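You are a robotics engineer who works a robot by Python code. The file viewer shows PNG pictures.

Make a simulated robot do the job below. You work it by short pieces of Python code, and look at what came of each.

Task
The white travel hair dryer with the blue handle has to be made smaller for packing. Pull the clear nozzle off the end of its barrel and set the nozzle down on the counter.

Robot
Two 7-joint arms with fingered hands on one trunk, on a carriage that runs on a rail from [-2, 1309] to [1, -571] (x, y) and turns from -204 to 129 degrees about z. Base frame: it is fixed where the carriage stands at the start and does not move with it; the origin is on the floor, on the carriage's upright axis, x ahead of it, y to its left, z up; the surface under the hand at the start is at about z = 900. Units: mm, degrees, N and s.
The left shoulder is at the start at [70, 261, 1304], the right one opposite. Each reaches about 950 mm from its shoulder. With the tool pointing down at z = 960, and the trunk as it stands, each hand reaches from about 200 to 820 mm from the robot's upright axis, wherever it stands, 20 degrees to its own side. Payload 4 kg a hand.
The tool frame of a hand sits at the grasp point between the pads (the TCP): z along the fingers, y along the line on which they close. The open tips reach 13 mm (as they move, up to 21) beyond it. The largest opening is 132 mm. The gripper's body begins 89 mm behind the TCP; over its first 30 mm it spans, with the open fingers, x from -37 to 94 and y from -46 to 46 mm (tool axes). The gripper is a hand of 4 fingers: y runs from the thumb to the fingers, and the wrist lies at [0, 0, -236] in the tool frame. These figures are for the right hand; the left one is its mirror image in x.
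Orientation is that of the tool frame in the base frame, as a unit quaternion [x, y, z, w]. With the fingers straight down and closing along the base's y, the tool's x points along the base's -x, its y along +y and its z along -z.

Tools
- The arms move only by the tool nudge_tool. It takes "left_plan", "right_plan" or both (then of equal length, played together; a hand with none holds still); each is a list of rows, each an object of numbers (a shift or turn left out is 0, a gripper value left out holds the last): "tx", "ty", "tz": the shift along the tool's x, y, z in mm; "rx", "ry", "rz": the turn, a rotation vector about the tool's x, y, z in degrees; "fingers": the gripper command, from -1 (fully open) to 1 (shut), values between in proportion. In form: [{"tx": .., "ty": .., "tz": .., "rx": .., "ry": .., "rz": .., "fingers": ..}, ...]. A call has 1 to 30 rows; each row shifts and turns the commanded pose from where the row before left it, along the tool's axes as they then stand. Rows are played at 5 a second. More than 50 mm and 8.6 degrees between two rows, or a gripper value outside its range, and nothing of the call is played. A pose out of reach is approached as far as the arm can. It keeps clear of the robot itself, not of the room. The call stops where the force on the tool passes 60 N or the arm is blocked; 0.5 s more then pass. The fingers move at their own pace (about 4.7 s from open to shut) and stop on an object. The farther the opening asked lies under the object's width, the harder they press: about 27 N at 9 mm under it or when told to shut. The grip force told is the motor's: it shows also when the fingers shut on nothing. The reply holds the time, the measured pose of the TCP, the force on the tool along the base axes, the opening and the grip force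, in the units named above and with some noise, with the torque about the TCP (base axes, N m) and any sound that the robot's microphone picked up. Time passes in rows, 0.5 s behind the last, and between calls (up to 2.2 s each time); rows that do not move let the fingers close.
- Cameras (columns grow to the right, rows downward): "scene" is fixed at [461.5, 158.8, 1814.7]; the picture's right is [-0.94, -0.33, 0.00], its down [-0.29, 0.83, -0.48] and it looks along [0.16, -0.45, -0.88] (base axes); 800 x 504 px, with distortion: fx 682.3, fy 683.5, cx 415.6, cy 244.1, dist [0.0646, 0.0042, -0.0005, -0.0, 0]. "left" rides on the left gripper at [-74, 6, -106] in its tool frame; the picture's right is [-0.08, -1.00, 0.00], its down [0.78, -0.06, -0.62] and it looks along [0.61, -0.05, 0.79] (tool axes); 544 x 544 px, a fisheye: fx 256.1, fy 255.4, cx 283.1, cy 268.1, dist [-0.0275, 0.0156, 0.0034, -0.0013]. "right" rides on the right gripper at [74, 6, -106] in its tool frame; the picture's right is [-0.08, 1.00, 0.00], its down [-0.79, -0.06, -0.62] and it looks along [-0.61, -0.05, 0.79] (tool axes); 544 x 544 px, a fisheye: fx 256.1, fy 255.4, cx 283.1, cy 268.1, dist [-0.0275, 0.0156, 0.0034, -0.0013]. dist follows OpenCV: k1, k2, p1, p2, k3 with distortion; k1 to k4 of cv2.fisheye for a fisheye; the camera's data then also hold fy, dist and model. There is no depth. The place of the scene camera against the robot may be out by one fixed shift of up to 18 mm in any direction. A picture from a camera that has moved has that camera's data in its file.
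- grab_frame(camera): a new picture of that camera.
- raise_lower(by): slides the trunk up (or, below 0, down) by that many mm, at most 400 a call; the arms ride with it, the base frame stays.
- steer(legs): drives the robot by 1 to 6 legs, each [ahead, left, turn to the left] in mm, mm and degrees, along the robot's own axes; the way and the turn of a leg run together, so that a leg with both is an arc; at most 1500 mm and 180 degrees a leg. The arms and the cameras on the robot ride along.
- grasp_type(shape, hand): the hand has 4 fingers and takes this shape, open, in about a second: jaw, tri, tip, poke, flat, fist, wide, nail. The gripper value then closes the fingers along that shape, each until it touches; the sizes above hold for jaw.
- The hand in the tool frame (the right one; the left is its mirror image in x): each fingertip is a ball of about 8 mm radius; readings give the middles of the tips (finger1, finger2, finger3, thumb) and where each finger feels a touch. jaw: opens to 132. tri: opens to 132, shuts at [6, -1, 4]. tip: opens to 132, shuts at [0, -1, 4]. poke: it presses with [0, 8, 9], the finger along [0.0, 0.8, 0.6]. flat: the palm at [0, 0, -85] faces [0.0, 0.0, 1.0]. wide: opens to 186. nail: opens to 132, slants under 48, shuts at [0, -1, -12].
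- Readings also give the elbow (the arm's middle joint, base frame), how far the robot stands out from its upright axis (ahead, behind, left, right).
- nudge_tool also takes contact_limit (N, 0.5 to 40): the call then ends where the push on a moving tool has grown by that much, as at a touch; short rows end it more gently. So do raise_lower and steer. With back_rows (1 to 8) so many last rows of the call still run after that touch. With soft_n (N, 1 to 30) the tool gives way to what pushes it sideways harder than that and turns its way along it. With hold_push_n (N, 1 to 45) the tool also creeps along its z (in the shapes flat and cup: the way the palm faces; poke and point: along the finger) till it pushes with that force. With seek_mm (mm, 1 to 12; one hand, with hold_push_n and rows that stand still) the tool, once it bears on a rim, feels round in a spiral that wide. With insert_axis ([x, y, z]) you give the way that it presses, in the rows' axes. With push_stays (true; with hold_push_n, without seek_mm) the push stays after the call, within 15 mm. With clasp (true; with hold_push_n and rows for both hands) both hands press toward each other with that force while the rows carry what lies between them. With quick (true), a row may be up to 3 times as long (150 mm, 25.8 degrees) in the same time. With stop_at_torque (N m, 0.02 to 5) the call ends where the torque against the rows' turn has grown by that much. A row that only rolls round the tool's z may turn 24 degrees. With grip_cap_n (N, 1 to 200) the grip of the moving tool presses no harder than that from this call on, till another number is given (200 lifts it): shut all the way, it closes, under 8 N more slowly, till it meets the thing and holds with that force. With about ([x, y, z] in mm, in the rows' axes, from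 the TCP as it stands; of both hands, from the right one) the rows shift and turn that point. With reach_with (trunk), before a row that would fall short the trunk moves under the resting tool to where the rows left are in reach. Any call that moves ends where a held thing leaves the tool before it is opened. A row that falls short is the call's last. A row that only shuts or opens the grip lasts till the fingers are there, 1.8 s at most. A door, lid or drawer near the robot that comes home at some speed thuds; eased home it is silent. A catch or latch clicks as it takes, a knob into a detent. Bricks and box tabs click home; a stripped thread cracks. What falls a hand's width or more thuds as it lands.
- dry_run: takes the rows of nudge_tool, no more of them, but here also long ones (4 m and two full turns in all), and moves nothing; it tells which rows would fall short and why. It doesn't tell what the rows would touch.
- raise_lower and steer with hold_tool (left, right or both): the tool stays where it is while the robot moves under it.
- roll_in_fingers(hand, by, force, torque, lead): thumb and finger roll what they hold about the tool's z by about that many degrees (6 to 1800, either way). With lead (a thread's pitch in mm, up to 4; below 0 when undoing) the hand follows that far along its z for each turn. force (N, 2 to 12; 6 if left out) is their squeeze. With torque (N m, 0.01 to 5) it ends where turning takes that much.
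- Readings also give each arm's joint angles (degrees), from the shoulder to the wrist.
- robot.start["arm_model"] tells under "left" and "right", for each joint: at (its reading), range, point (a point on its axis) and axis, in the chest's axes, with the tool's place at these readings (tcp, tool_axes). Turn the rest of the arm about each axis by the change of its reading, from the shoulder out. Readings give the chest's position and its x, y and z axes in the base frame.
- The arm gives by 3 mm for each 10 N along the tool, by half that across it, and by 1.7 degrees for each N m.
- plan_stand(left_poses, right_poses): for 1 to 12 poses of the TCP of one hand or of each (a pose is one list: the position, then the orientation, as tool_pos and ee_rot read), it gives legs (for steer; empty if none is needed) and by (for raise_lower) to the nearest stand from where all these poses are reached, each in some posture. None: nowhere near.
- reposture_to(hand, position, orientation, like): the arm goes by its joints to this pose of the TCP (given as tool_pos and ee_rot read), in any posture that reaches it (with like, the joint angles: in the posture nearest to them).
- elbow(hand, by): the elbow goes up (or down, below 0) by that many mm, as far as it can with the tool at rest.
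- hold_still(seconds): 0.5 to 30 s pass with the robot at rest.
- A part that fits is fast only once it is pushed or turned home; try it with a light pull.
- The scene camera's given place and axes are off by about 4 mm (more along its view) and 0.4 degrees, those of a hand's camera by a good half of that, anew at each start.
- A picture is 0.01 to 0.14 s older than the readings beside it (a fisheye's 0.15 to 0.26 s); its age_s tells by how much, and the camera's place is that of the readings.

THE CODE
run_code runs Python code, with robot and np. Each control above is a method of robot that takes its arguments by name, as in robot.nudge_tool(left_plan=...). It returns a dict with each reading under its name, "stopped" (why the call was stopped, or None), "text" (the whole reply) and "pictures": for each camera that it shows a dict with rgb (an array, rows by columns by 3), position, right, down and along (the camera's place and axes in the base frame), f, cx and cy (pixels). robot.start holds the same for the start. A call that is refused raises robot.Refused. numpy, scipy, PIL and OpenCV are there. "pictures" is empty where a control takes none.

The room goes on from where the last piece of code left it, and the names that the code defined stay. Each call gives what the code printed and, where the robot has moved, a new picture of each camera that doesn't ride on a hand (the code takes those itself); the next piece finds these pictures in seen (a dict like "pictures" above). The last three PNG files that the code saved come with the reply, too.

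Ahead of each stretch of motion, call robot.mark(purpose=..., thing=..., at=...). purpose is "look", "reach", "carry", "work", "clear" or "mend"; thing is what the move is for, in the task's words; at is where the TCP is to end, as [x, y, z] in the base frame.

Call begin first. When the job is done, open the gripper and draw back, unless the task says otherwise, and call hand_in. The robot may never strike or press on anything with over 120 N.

Request:
begin()

```text
The code runs in /workdir/runs/start0.
t: 0.0
left_tool_pos: [323.5, 89.5, 1246.5]
left_ee_rot: [0.0, 1.0, 0.0, 0.0]
left_contact_force: [-0.2, 0.2, -0.9]
left_wrist_torque: [-0.01, -0.02, 0.01]
left_gripper_width: 131.9
left_grasp_force: 0.0
left_shape: jaw
left_fingertips: [[-23.6, 74.1, 5.7], [0.0, 74.1, 4.6], [23.3, 74.1, 5.4], [-0.3, -76.0, 4.2]]
left_joint angles: [93.4, 21.4, -61.6, 119.8, -71.3, 113.7, 13.2]
left_elbow: [424.9, 369.9, 1339.8]
right_tool_pos: [586.9, -365.2, 1148.1]
right_ee_rot: [0.001, 1.0, 0.0, 0.0]
right_contact_force: [0.1, -0.1, 0.0]
right_wrist_torque: [-0.01, 0.03, 0.02]
right_gripper_width: 132.0
right_grasp_force: 0.0
right_shape: jaw
right_fingertips: [[22.7, 73.9, 5.4], [0.1, 73.4, 5.1], [-23.3, 73.7, 4.8], [-0.6, -75.7, 4.1]]
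right_joint angles: [75.5, 51.8, -57.2, 104.8, 86.4, -112.8, -40.2]
right_elbow: [318.4, -534.8, 1259.1]
trunk travel left (down, up): [-781.0, 159.0]
robot x, y, heading: [0.9, 3.3, 0.1]
stands out: [638.0, 219.0, 1519.0, 781.0]
chest position: [0.4, -0.4, 1303.8]
chest axes: [[1.0, 0.0, 0.0], [0.0, 1.0, 0.0], [0.0, 0.0, 1.0]]
at 0 s; pictures: scene
```

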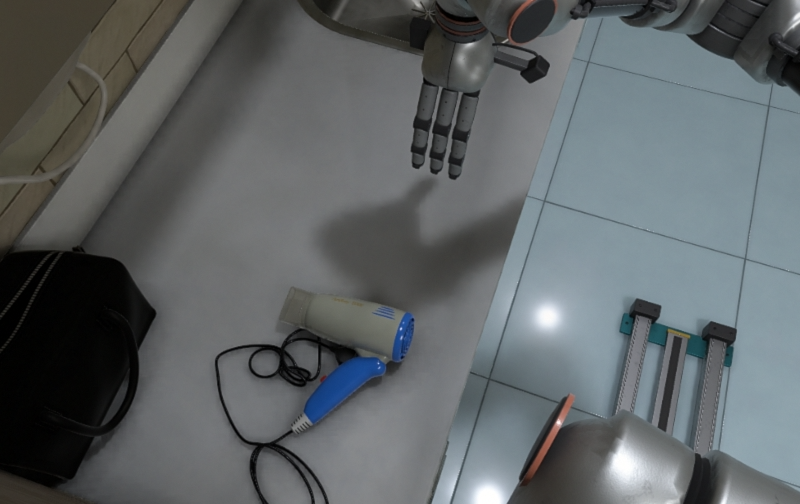

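```python
from PIL import Image
import cv2, json
print(robot.start.keys())
print(robot.start["arm_model"])
P={}
for c in ["scene","left","right"]:
    r=robot.grab_frame(camera=c)
    p=r["pictures"][c]
    P[c]=p
    print(c,{k:v for k,v in p.items() if k!="rgb"})
    Image.fromarray(p["rgb"]).save(f"{c}0.png")
im=Image.fromarray(P["scene"]["rgb"]).crop((200,250,460,480)).resize((1300,1150),Image.BICUBIC); im.save("scene0.png")
```

```text
dict_keys(['stopped', 'text', 't', 'left_tool_pos', 'left_ee_rot', 'left_contact_force', 'left_wrist_torque', 'left_gripper_width', 'left_grasp_force', 'left_shape', 'left_fingertips', 'left_joint angles', 'left_elbow', 'right_tool_pos', 'right_ee_rot', 'right_contact_force', 'right_wrist_torque', 'right_gripper_width', 'right_grasp_force', 'right_shape', 'right_fingertips', 'right_joint angles', 'right_elbow', 'trunk travel left (down, up)', 'robot x, y, heading', 'stands out', 'chest position', 'chest axes', 'pictures', 'arm_model'])
{'left': {'at': [93.4, 21.44, -61.57, 119.85, -71.28, 113.66, 13.17], 'range': [[-66.0, 170.0], [-23.0, 147.0], [-147.0, 147.0], [2.0, 144.0], [-164.0, 164.0], [-115.0, 115.0], [-172.0, 172.0]], 'point': [[70.0, 187.9, 0.0], [70.0, 261.0, 0.0], [173.9, 301.9, 6.2], [425.4, 371.5, 36.0], [433.1, 274.4, 87.7], [323.2, 88.8, 177.9], [323.2, 88.8, 122.9]], 'axis': [[0.0, -1.0, 0.0], [-0.0593, 0.0, 0.9982], [-0.9292, -0.3655, -0.0552], [0.2258, -0.4432, -0.8675], [0.2086, 0.8919, -0.4013], [0.9737, -0.2278, -0.0001], [0.0001, 0.0, 1.0]], 'slides': [False, False, False, False, False, False, False], 'tcp': [323.2, 88.8, -58.5], 'tool_axes': [[-1.0, -0.0001, 0.0001], [-0.0001, 1.0, 0.0], [-0.0001, 0.0, -1.0]]}, 'right': {'at': [75.5, 51.77, -57.2, 104.82, 86.4, -112.75, -40.19], 'range': [[-66.0, 170.0], [-23.0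, 147.0], [-147.0, 147.0], [2.0, 144.0], [-164.0, 164.0], [-115.0, 115.0], [-172.0, 172.0]], 'point': [[70.0, -188.0, 0.0], [70.0, -261.1, 0.0], [137.0, -348.9, -17.3], [317.5, -537.4, -46.5], [404.9, -482.6, -7.4], [588.2, -366.3, 79.4], [588.2, -366.3, 24.4]], 'axis': [[0.0, -1.0, 0.0], [-0.2505, 0.0, -0.9681], [0.5991, -0.7855, -0.155], [-0.2014, -0.3352, 0.9204], [0.5959, 0.7038, 0.3867], [0.7633, -0.6461, -0.0002], [-0.0001, 0.0001, -1.0]], 'slides': [False, False, False, False, False, False, False], 'tcp': [588.1, -366.3, -156.9], 'tool_axes': [[-1.0, 0.001, 0.0001], [0.001, 1.0, 0.0001], [-0.0001, 0.0001, -1.0]]}}
scene {'position': array([ 461.5,  158.8, 1814.7]), 'right': array([-0.9435, -0.3314,  0.    ]), 'down': array([-0.2909,  0.8283, -0.4788]), 'along': array([ 0.1587, -0.4518, -0.8779]), 'f': 682.3, 'cx': 415.6, 'cy': 244.1, 'fy': 683.5, 'dist': array([ 0.0646,  0.0042, -0.0005, -0.    ,  0.    ]), 'model': 'radial', 'age_s': 0.083}
left {'position': array([ 396.6,   94.7, 1350.1]), 'right': array([ 0.0775, -0.997 ,  0.0017]), 'down': array([-0.7852, -0.06  ,  0.6163]), 'along': array([-0.6144, -0.0491, -0.7875]), 'f': 256.1, 'cx': 283.1, 'cy': 268.1, 'fy': 255.4, 'dist': array([-0.0275,  0.0156,  0.0034, -0.0013]), 'model': 'fisheye', 'age_s': 0.191}
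right {'position': array([ 513.3, -361.3, 1253. ]), 'right': array([ 7.910e-02,  9.969e-01, -5.000e-04]), 'down': array([ 0.7845, -0.0619,  0.6171]), 'along': array([ 0.6151, -0.0492, -0.7869]), 'f': 256.1, 'cx': 283.1, 'cy': 268.1, 'fy': 255.4, 'dist': array([-0.0275,  0.0156,  0.0034, -0.0013]), 'model': 'fisheye', 'age_s': 0.202}
at 0 s; pictures: left0.png, right0.png, scene0.png
```

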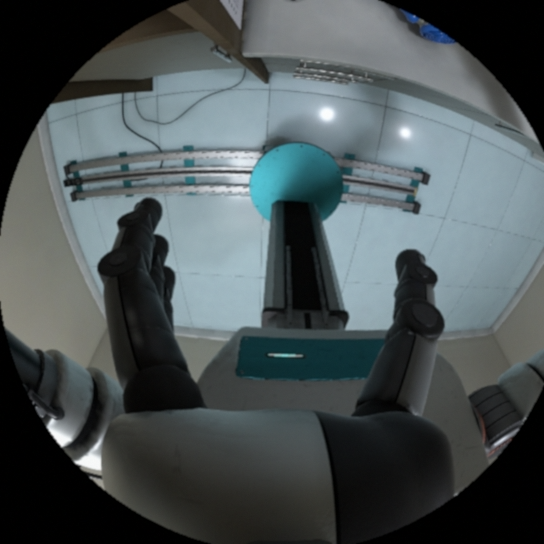

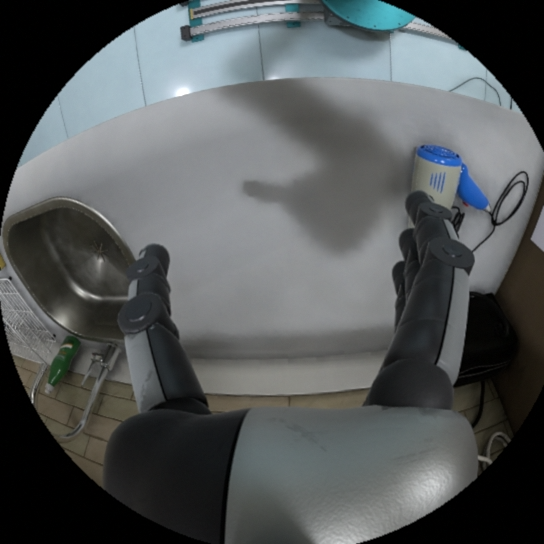

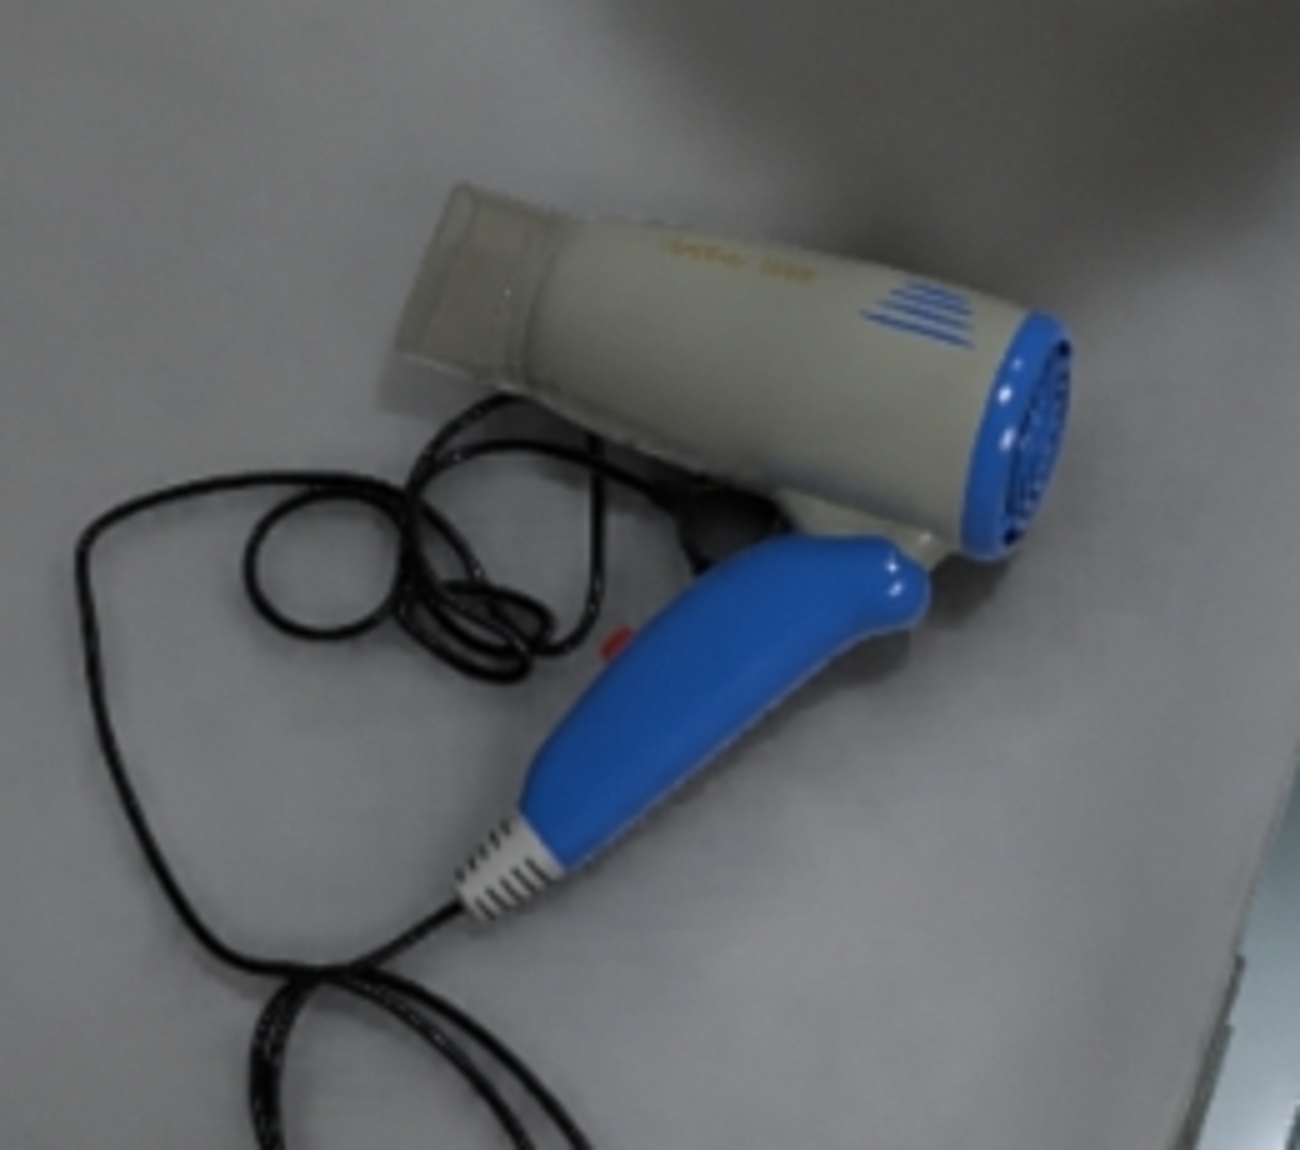

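```python
from scipy.spatial.transform import Rotation as R
def KD(p):
    K=np.array([[p['f'],0,p['cx']],[0,p.get('fy',p['f']),p['cy']],[0,0,1.]])
    return K,np.array(p['dist'],float)
def ray(p,u,v):
    K,D=KD(p)
    pt=np.array([[[u,v]]],float)
    if p['model']=='fisheye':
        x=(u-p['cx'])/p['f']; y=(v-p['cy'])/p['fy']; td=np.hypot(x,y); th=td
        for i in range(30):
            th=td/(1+D[0]*th**2+D[1]*th**4+D[2]*th**6+D[3]*th**8)
        c=np.array([np.sin(th)*x/td,np.sin(th)*y/td,np.cos(th)])
    else:
        x,y=cv2.undistortPoints(pt,K,D)[0,0]; c=np.array([x,y,1.])
    d=c[0]*np.array(p['right'])+c[1]*np.array(p['down'])+c[2]*np.array(p['along'])
    return np.array(p['position'],float),d/np.linalg.norm(d)
def onz(p,u,v,z):
    o,d=ray(p,u,v); return o+d*(z-o[2])/d[2]
def proj(p,X):
    X=np.atleast_2d(X)-np.array(p['position'])
    c=np.stack([X@np.array(p['right']),X@np.array(p['down']),X@np.array(p['along'])],1)
    K,D=KD(p)
    if p['model']=='fisheye':
        r=np.hypot(c[:,0],c[:,1]); th=np.arctan2(r,c[:,2]); td=th*(1+D[0]*th**2+D[1]*th**4+D[2]*th**6+D[3]*th**8)
        return np.stack([p['cx']+p['f']*td*c[:,0]/r,p['cy']+p['fy']*td*c[:,1]/r],1)
    return cv2.projectPoints(c,np.zeros(3),np.zeros(3),K,D)[0][:,0]
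def tri(obs):
    A=np.zeros((3,3));b=np.zeros(3);rs=[]
    for p,u,v in obs:
        o,d=ray(p,u,v);M=np.eye(3)-np.outer(d,d);A+=M;b+=M@o;rs.append((o,M))
    X=np.linalg.solve(A,b); return X,[np.linalg.norm(M@(X-o)) for o,M in rs]
np.set_printoptions(precision=1,suppress=True)
S=P['scene']
def zc(u,v): return 200+(u+.5)/5-.5,250+(v+.5)/5-.5
pts={'noz tip top':(462,185),'noz tip bot':(397,350),'noz base top':(565,218),'noz base bot':(525,392),'rear top':(1040,310),'rear bot':(985,560),'rear c':(1040,445),'hinge':(895,590),'hand end':(540,845),'switch':(618,642),'plug':(730,515)}
for k,v in pts.items():
    print(k,[onz(S,*zc(*v),z) for z in (900,935)])
for k,v in {'edge1':(585,25),'edge2':(440,480),'back1':(245,0),'back2':(80,245),'bag':(156,313),'bag2':(75,480),'sink':(420,52)}.items(): print(k,onz(S,*v,900))
Image.fromarray(P["right"]["rgb"]).crop((380,120,544,284)).resize((1148,1148),Image.BICUBIC).save("r.png")
Image.fromarray(P["left"]["rgb"]).crop((340,0,504,100)).resize((1148,700),Image.BICUBIC).save("l.png")
```

```text
noz tip top [array([ 775.1, -184.4,  900. ]), array([ 763.1, -171.2,  935. ])]
noz tip bot [array([ 771.1, -130.6,  900. ]), array([ 759.2, -119.5,  935. ])]
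noz base top [array([ 742.3, -184.6,  900. ]), array([ 731.5, -171.4,  935. ])]
noz base bot [array([ 731.2, -130.9,  900. ]), array([ 720.9, -119.8,  935. ])]
rear top [array([ 600.9, -203.2,  900. ]), array([ 595.6, -189.4,  935. ])]
rear bot [array([ 590.1, -127.4,  900. ]), array([ 585.2, -116.5,  935. ])]
rear c [array([ 587. , -164.4,  900. ]), array([ 582.2, -152. ,  935. ])]
hinge [array([ 610.7, -111.1,  900. ]), array([ 605. , -100.8,  935. ])]
hand end [array([675.1, -14.4, 900. ]), array([666.9,  -7.8, 935. ])]
switch [array([677.4, -72.2, 900. ]), array([669.1, -63.4, 935. ])]
plug [array([ 662.1, -116.1,  900. ]), array([ 654.5, -105.6,  935. ])]
edge1 [ 485.7 -843.7  900. ]
edge2 [483.9   1.  900. ]
back1 [1099.1 -695.3  900. ]
back2 [1102.1 -143.2  900. ]
bag [940.8 -82.5 900. ]
bag2 [919.9 149.6 900. ]
sink [ 749.1 -683.8  900. ]
at 0 s; pictures: r.png, l.png
```

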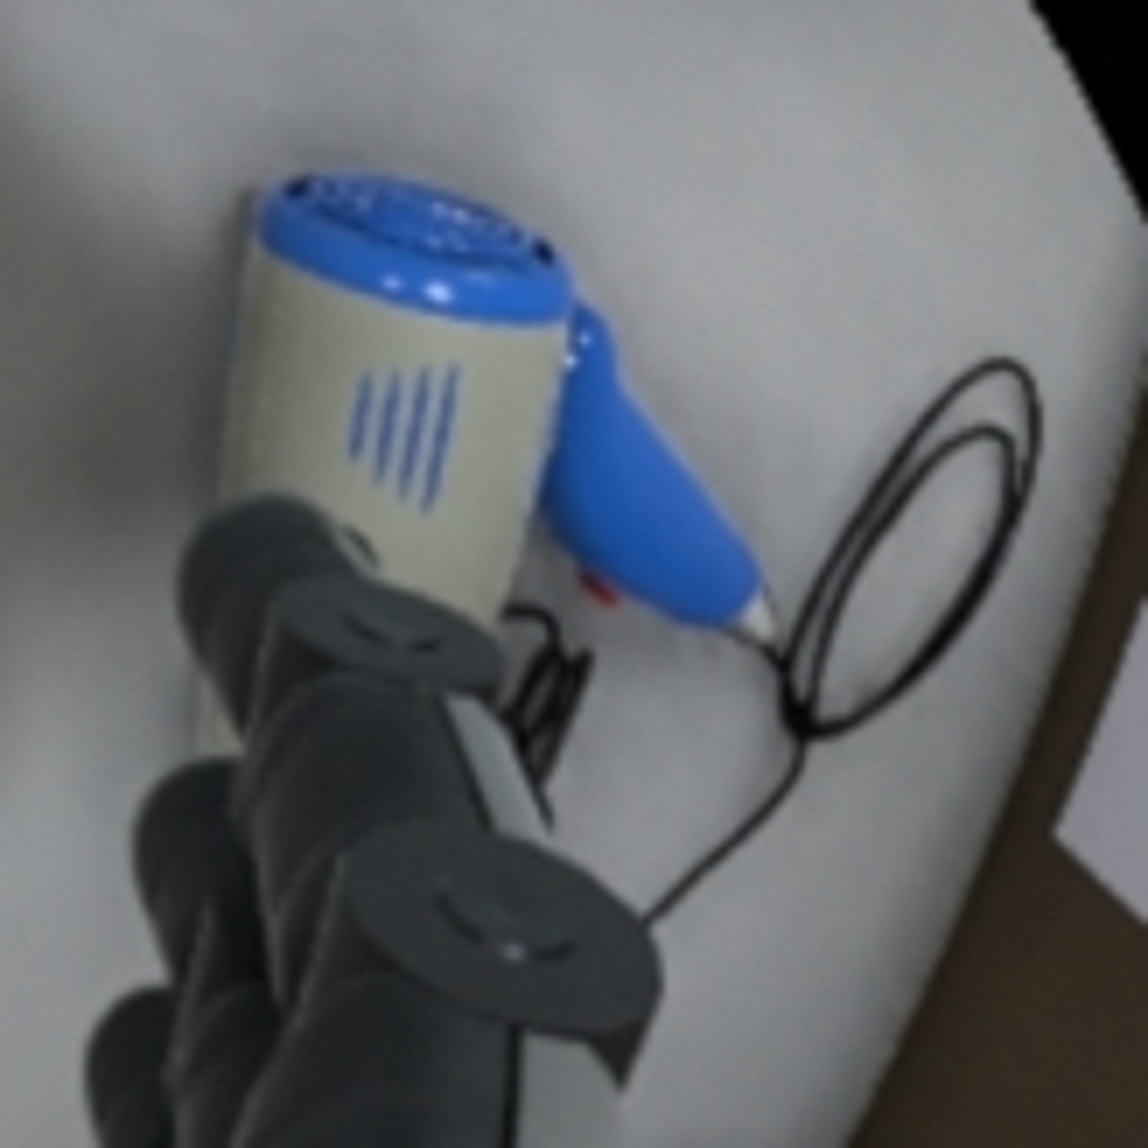

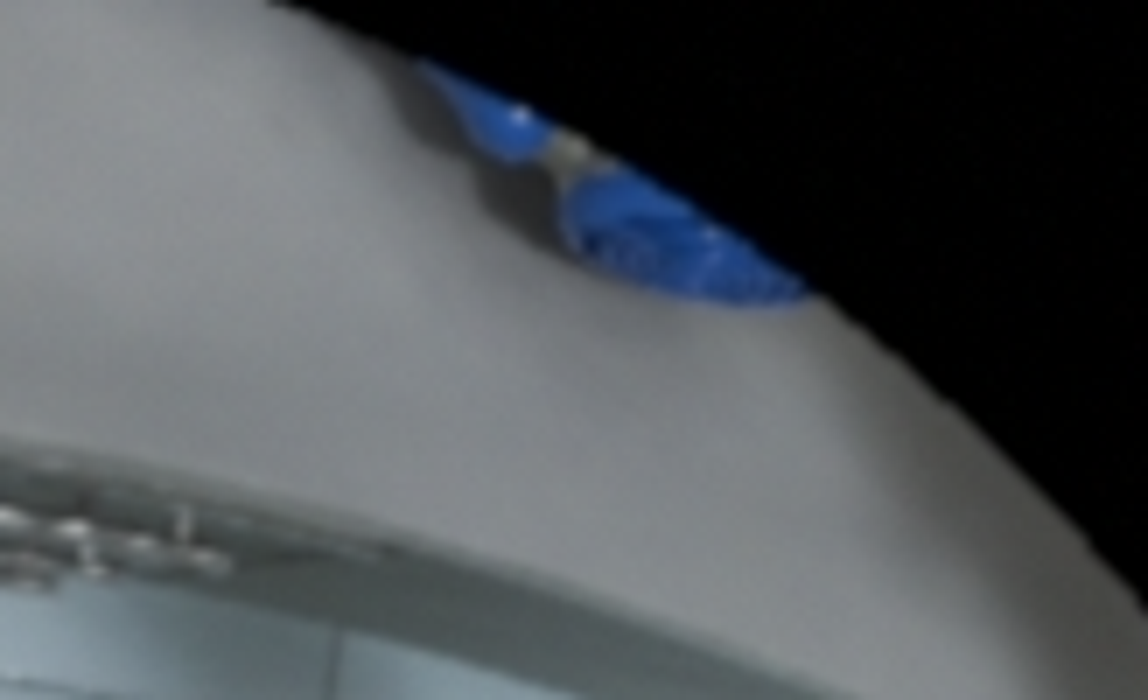

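```python
st=robot.start
def pose(r,h): return np.array(r[h+'_tool_pos'],float),R.from_quat(r[h+'_ee_rot'])
p,q=pose(st,'right')
tips=p+q.apply(np.array(st['right_fingertips']))
print(tips,proj(S,tips))
# average frames
def avg(c,n=6):
    ps=[robot.grab_frame(camera=c)["pictures"][c] for i in range(n)]
    p=dict(ps[-1]); p['rgb']=np.mean([x['rgb'].astype(float) for x in ps],0).round().astype(np.uint8)
    for k in ('position','right','down','along'): p[k]=np.mean([x[k] for x in ps],0)
    return p
S=avg('scene'); R0=avg('right'); L0=avg('left')
from PIL import ImageDraw
def crop(p,box,s,name,pts=None,gain=1.,lines=None):
    a=np.clip(p['rgb'].astype(float)*gain,0,255).astype(np.uint8)
    im=Image.fromarray(a).crop(box).resize(((box[2]-box[0])*s,(box[3]-box[1])*s),Image.BICUBIC)
    d=ImageDraw.Draw(im)
    f=lambda u,v:((u-box[0]+.5)*s-.5,(v-box[1]+.5)*s-.5)
    if pts is not None:
        for u,v in proj(p,np.array(pts,float)):
            x,y=f(u,v); d.ellipse((x-2,y-2,x+2,y+2),fill='red')
    for L in lines or []:
        d.line([f(*x) for x in proj(p,np.array(L,float))],fill='lime')
    im.save(name)
def unz(box,s,u,v): return box[0]+(u+.5)/s-.5,box[1]+(v+.5)/s-.5
crop(S,(390,100,500,200),8,'a.png',tips,1.5)
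rb=(380,120,544,284)
for k,(a,b) in {'switch':((618,642),(598,590)),'cross':((325,970),(800,720)),'vent rear':((972,345),(455,365)),'vent front':((860,315),(430,512))}.items():
    print(k,tri([(S,*zc(*a)),(R0,*unz(rb,7,*b))]))
crop(S,(265,270,365,360),12,'b.png',None,1.7)
```

```text
[[ 564.3 -291.3 1142.7]
 [ 586.9 -291.8 1143. ]
 [ 610.3 -291.5 1143.3]
 [ 587.3 -440.9 1144. ]] [[459.6 175.7]
 [441.6 170. ]
 [423.  164.6]
 [477.9  78.5]]
switch (array([667.6, -66.3, 918.3]), [np.float64(5.374821277061019), np.float64(5.374821277060908)])
cross (array([707.5,  35.8, 908.3]), [np.float64(4.958938640350958), np.float64(4.9589386403511995)])
vent rear (array([ 599.3, -159.6,  968.9]), [np.float64(4.768213553408778), np.float64(4.768213553408883)])
vent front (array([ 630.7, -158.1,  966.9]), [np.float64(5.084818216946439), np.float64(5.084818216946754)])
at 0 s; pictures: a.png, b.png
```

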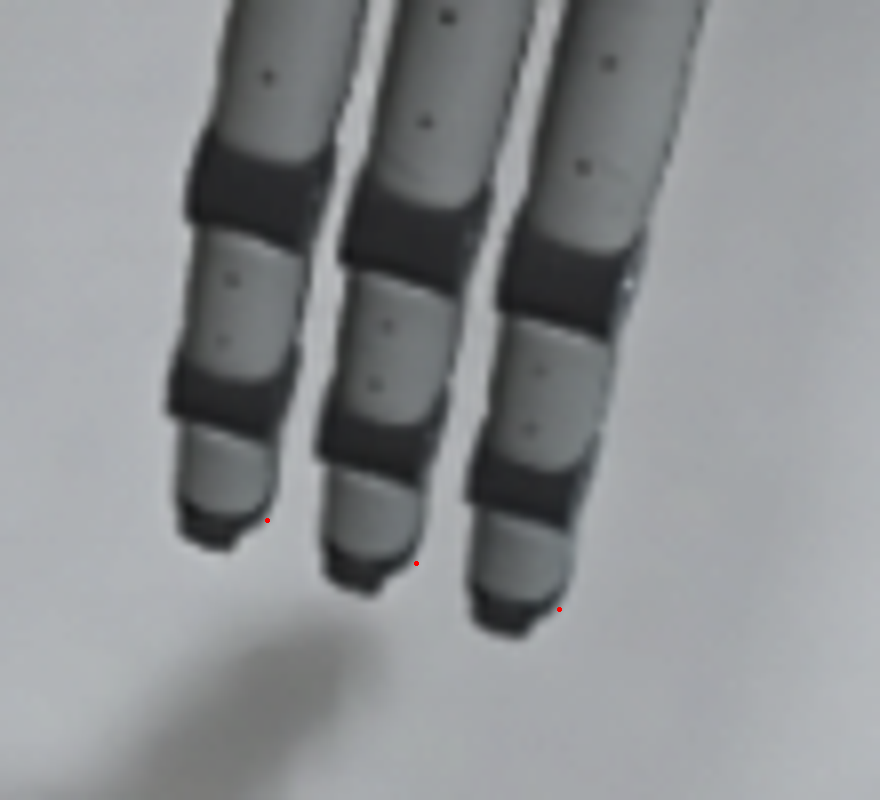

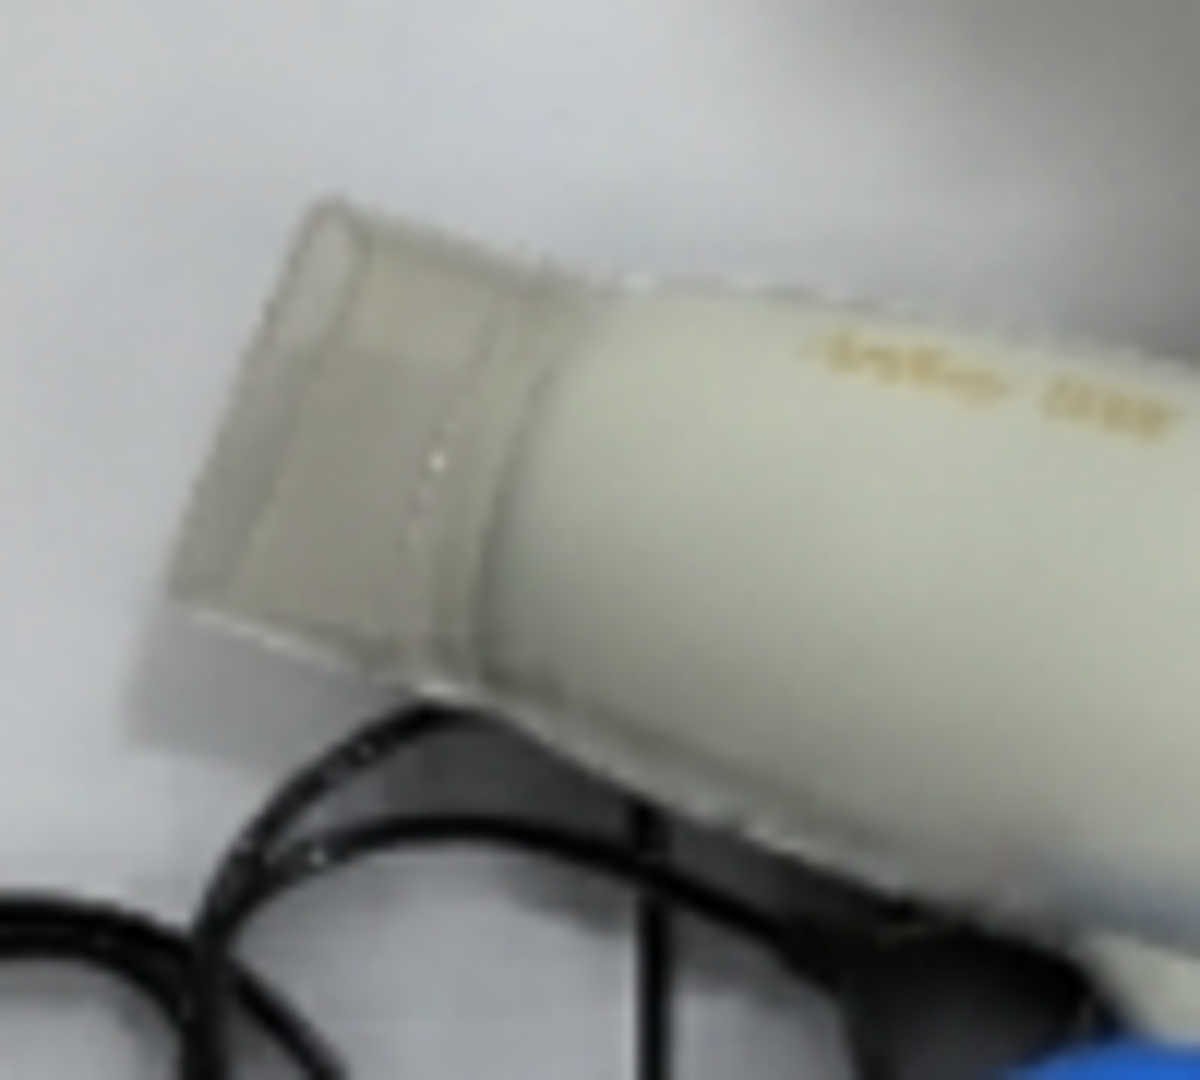

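```python
crop(L0,(20,0,400,220),3,'a.png',None,1.7)
crop(R0,(0,0,544,544),2,'b.png',None,1.7)
crop(S,(0,0,800,504),2,'c.png',None,1.7)
for uv in [(135,0),(0,140),(60,60),(0,465),(85,503)]:
    print(uv,[onz(S,*uv,z) for z in (900,1300,1400,1500)])
```

```text
(135, 0) [array([1287.5, -624.6,  900. ]), array([ 926.3, -282. , 1300. ]), array([ 836. , -196.4, 1400. ]), array([ 745.7, -110.7, 1500. ])]
(0, 140) [array([1326. , -269.5,  900. ]), array([ 948. ,  -82.2, 1300. ]), array([ 853.4,  -35.4, 1400. ]), array([ 758.9,   11.4, 1500. ])]
(60, 60) [array([1333.2, -450.7,  900. ]), array([ 952. , -184.2, 1300. ]), array([ 856.7, -117.5, 1400. ]), array([ 761.4,  -50.9, 1500. ])]
(0, 465) [array([1017.9,  162.8,  900. ]), array([ 774.6,  161. , 1300. ]), array([ 713.8,  160.6, 1400. ]), array([ 652.9,  160.2, 1500. ])]
(85, 503) [array([892.9, 169. , 900. ]), array([ 704.2,  164.5, 1300. ]), array([ 657.1,  163.4, 1400. ]), array([ 609.9,  162.3, 1500. ])]
at 0 s; pictures: a.png, b.png, c.png
```

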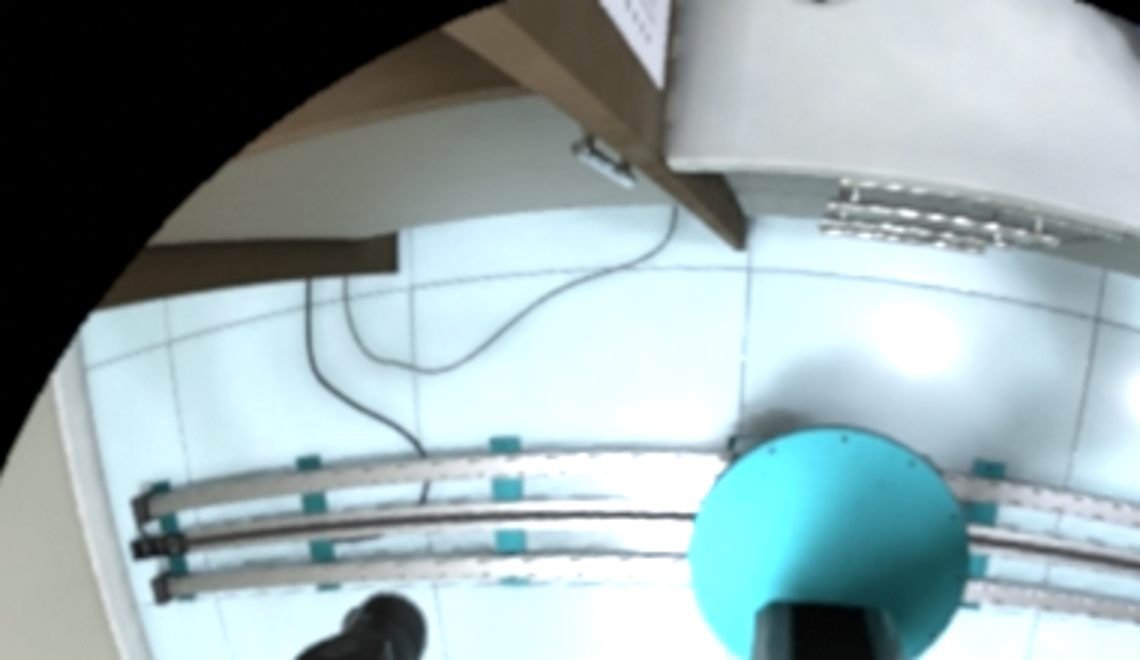

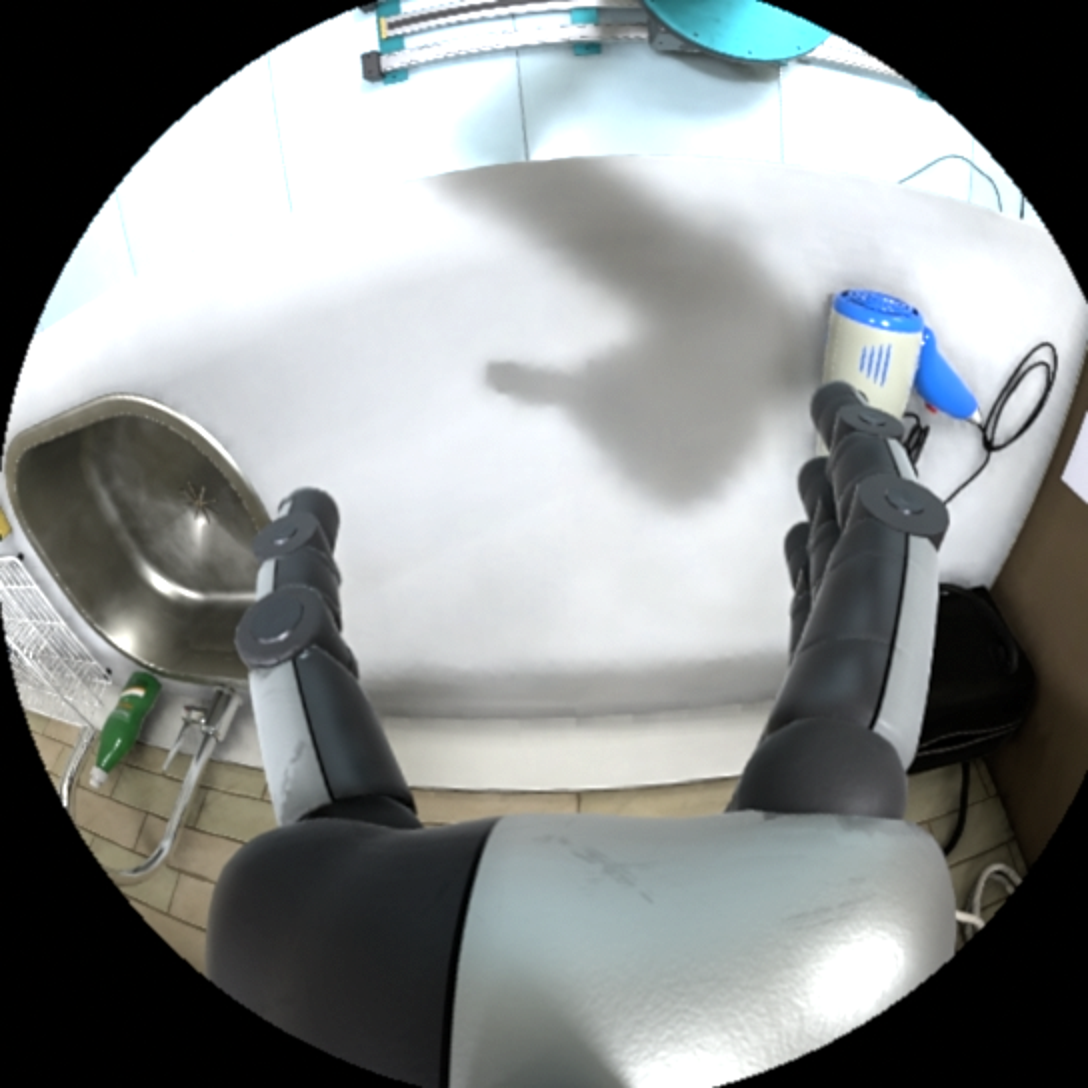

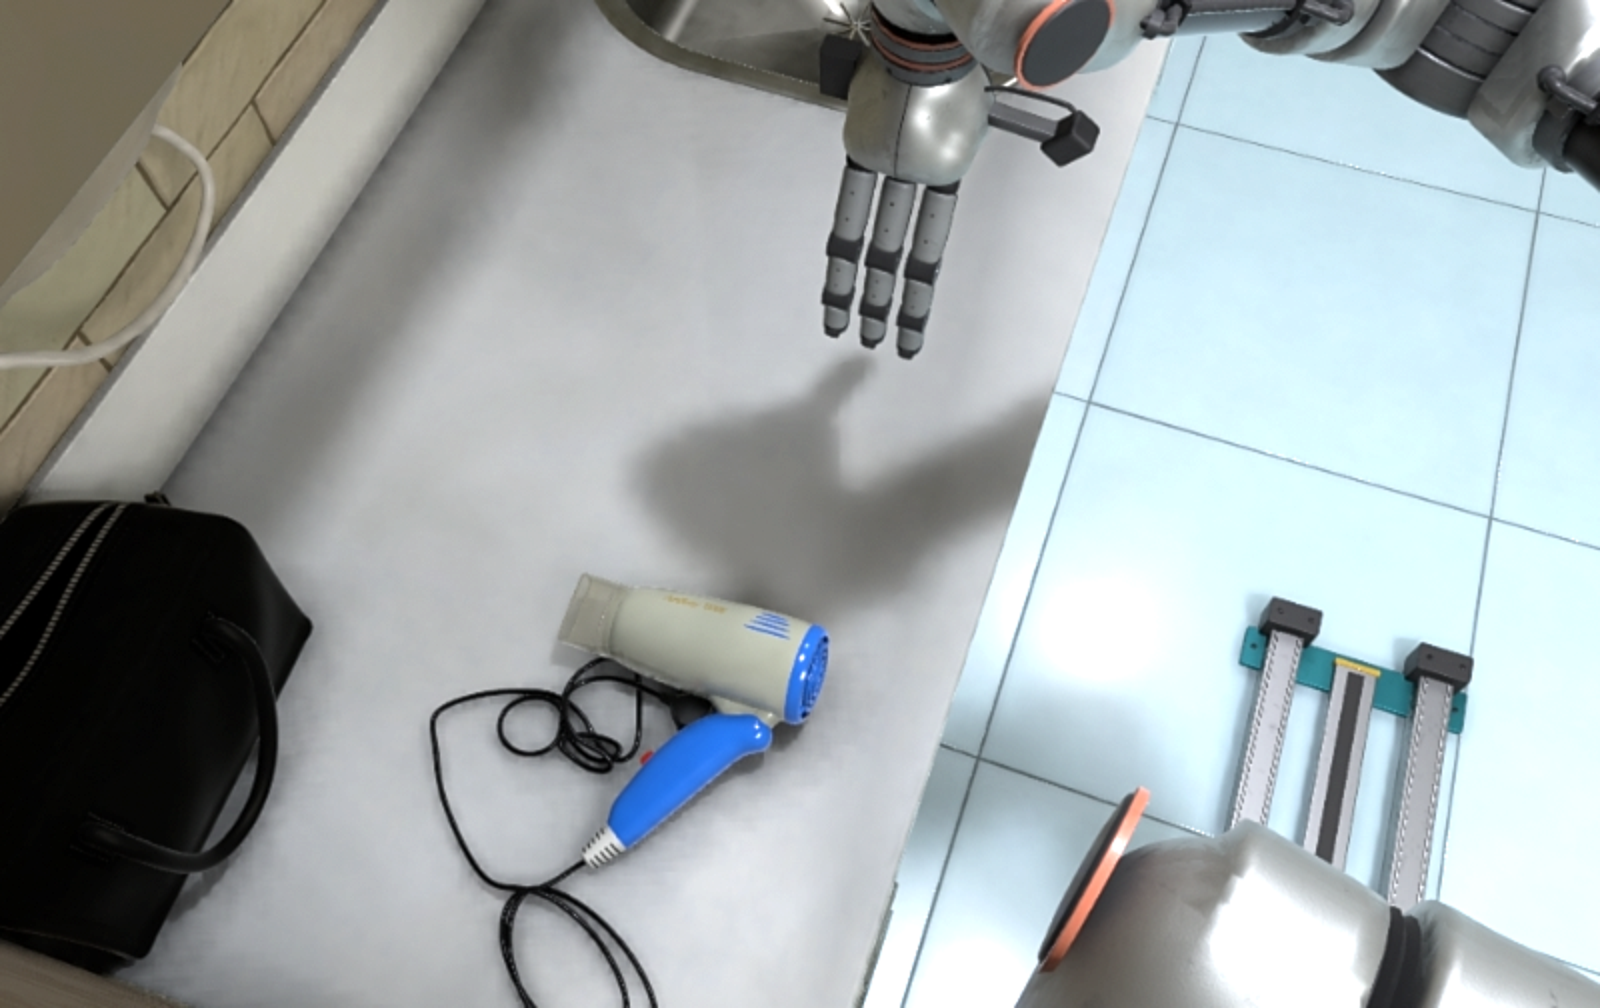

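```python
lb=(20,0,400,220)
print('panel foot',onz(L0,*unz(lb,3,745,250),0),onz(L0,*unz(lb,3,728,245),0),'counter corner',onz(L0,*unz(lb,3,668,160),900))
AM=st['arm_model']
def fk(h,q):
    m=AM[h]; Rm=np.eye(3); t=np.zeros(3); pts=[]
    for i in range(7):
        p=np.array(m['point'][i]);a=np.array(m['axis'][i]);a=a/np.linalg.norm(a)
        pts.append(Rm@p+t)
        Ri=R.from_rotvec(a*np.radians(q[i]-m['at'][i])).as_matrix()
        t=Rm@(p-Ri@p)+t; Rm=Rm@Ri
    return Rm@np.array(m['tcp'])+t, Rm@np.array(m['tool_axes']).T, np.array(pts)
from scipy.optimize import least_squares
def ik(h,pos,rot,q0,chest,head,w=0.02):
    Rc=R.from_euler('z',head,degrees=True); p=Rc.inv().apply(np.array(pos)-chest); Rr=Rc.inv()*rot
    rg=np.array(AM[h]['range'])
    def f(q):
        a,b,_=fk(h,q); return np.r_[a-p,200*(R.from_matrix(b)*Rr.inv()).as_rotvec(),w*(q-q0)]
    s=least_squares(f,np.clip(q0,rg[:,0]+.01,rg[:,1]-.01),bounds=(rg[:,0],rg[:,1]))
    return s.x,np.linalg.norm(s.fun[:6]),Rc.apply(fk(h,s.x)[2])+chest
DOWN=R.from_quat([0,1,0,0])
def Rz(a): return R.from_euler('z',a,degrees=True)
def Ry(a): return R.from_euler('y',a,degrees=True)
def Rx(a): return R.from_euler('x',a,degrees=True)
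def segd(a,b,c,d):
    s=np.linspace(0,1,30)[:,None]; A=a+(b-a)*s;B=c+(d-c)*s
    return np.linalg.norm(A[:,None]-B[None],axis=2).min()
for yy,hd in [(-120,20),(-160,22),(-200,25),(-150,25)]:
    ch=np.array([0,yy,1304.]); out={}
    for h,tp,yaw,tilt in [('left',[660,-150,935],182,38),('right',[732,-147,935],-178,0)]:
        p0=Rz(hd).apply(st[h+'_tool_pos'])+[0,yy,0]; q=np.array(st[h+'_joint angles']); e=0
        for s in np.linspace(0,1,15):
            q,er,pts=ik(h,p0+(np.array(tp)-p0)*s,Ry(-tilt*s)*Rz(hd+(yaw-hd)*s)*DOWN,q,ch,hd); e=max(e,er)
        out[h]=pts; print(yy,hd,h,q,round(e,1),pts[3],pts[5])
    q2,er,pts=ik('right',[775,-145,935],Rz(-178)*DOWN,q,ch,hd); print('  pulled',q2,er)
    print('  gap',segd(out['left'][3],out['left'][5],out['right'][3],out['right'][5]))
Lp=[660,-150,935]+list((Ry(-38)*Rz(182)*DOWN).as_quat()); Rq=list((Rz(182)*DOWN).as_quat())
print(robot.plan_stand(left_poses=[Lp],right_poses=[[732,-147,935]+Rq,[780,-147,935]+Rq])['text'])
```

```text
panel foot [483.6 173.    0. ] [491.5 201.3   0. ] counter corner [479.6 166.2 900. ]
-120 20 left [  61.9  -18.1  -73.4   55.3 -155.8   69.1  144.7] 0.0 [ 315.5  118.9 1149.2] [ 514.5 -150.  1121.3]
-120 20 right [  55.5   26.6  -52.3   78.4   55.4 -101.2  145.9] 0.0 [ 481.2 -376.6 1124.7] [ 731.9 -147.  1171.3]
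  pulled [ 61.1  22.2 -54.4  63.4  55.5 -97.  138.5] 0.005667173581460395
  gap 147.25409874401643
-160 22 left [  61.   -14.8  -72.2   58.9 -155.1   68.9  141.7] 0.0 [ 303.8  110.5 1141.4] [ 514.5 -150.  1121.3]
-160 22 right [  56.    24.6  -52.4   76.7   54.6 -101.3  148.2] 0.0 [ 490.5 -386.2 1124.6] [ 731.9 -147.  1171.3]
  pulled [ 61.6  20.3 -54.4  61.5  54.8 -96.9 140.6] 0.005952174087215135
  gap 153.59701880313932
-200 25 left [  60.4  -13.2  -71.2   60.  -153.9   67.4  137.5] 0.0 [ 286.5   95.6 1137.2] [ 514.5 -150.  1121.3]
-200 25 right [  56.1   24.1  -52.1   75.9   54.2 -101.3  150.7] 0.0 [ 501.6 -396.9 1124.6] [ 731.9 -147.  1171.3]
  pulled [ 61.7  20.1 -54.1  60.8  54.5 -96.8 143.1] 0.006007110490153744
  gap 160.5461735195373
-150 25 left [  61.6  -20.3  -73.3   52.9 -154.6   66.2  140.2] 0.0 [ 293.8  101.  1150.5] [ 514.5 -150.  1121.3]
-150 25 right [  53.7   31.   -51.2   82.3   56.6 -101.4  150.2] 0.0 [ 498.9 -394.2 1123.1] [ 731.9 -147.  1171.3]
  pulled [ 58.9  27.2 -53.   68.6  56.5 -97.9 143. ] 0.004734971875068882
  gap 158.73814469623994
legs: [[0.2, -150.5, 0.0], [0.0, 0.0, 30.0]]
by: -200.0
at 0 s; pictures: scene
```

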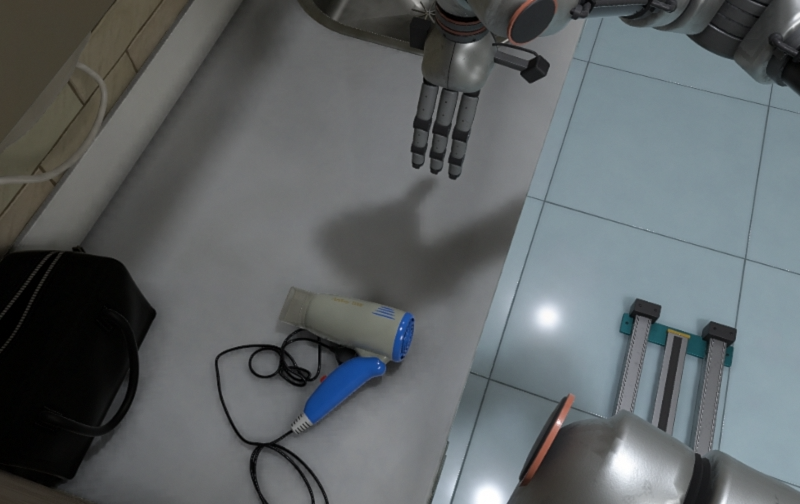

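```python
robot.mark(purpose="reach",thing="hair dryer and its clear nozzle",at=[685,-325,1148])
r=robot.steer(legs=[[-48,-226,24]])
print(r['text'])
R1=avg('right'); L1=avg('left')
crop(R1,(0,0,544,544),2,'a.png',None,1.3)
crop(L1,(0,0,544,544),2,'b.png',None,1.3)
```

```text
t: 2.2
left_tool_pos: [261.6, -19.8, 1246.5]
left_ee_rot: [-0.205, 0.979, 0.0, 0.0]
left_contact_force: [-0.8, -0.7, 0.1]
left_wrist_torque: [0.02, -0.01, 0.0]
left_gripper_width: 131.9
left_grasp_force: 0.2
left_shape: jaw
left_fingertips: [[-23.6, 74.1, 5.7], [0.0, 74.1, 4.6], [23.3, 74.1, 5.4], [-0.3, -76.0, 4.2]]
left_joint angles: [93.4, 21.4, -61.6, 119.8, -71.3, 113.7, 13.2]
left_elbow: [241.5, 280.6, 1338.2]
right_tool_pos: [686.4, -330.0, 1147.0]
right_ee_rot: [-0.203, 0.979, 0.0, 0.001]
right_contact_force: [-0.6, -0.5, 0.7]
right_wrist_torque: [0.02, 0.0, 0.06]
right_gripper_width: 132.0
right_grasp_force: 0.1
right_shape: jaw
right_fingertips: [[22.7, 73.9, 5.4], [0.1, 73.4, 5.1], [-23.3, 73.7, 4.8], [-0.6, -75.7, 4.1]]
right_joint angles: [75.5, 51.8, -57.2, 104.8, 86.4, -112.8, -40.2]
right_elbow: [506.1, -593.0, 1260.0]
trunk travel left (down, up): [-781.0, 159.0]
robot x, y, heading: [0.4, -228.3, 23.9]
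stands out: [809.0, 332.0, 1652.0, 621.0]
chest position: [1.6, -231.0, 1305.4]
chest axes: [[0.9163, 0.4005, 0.0003], [-0.4005, 0.9163, 0.0009], [0.0001, -0.0009, 1.0]]
at 2 s; pictures: scene, a.png, b.png
```

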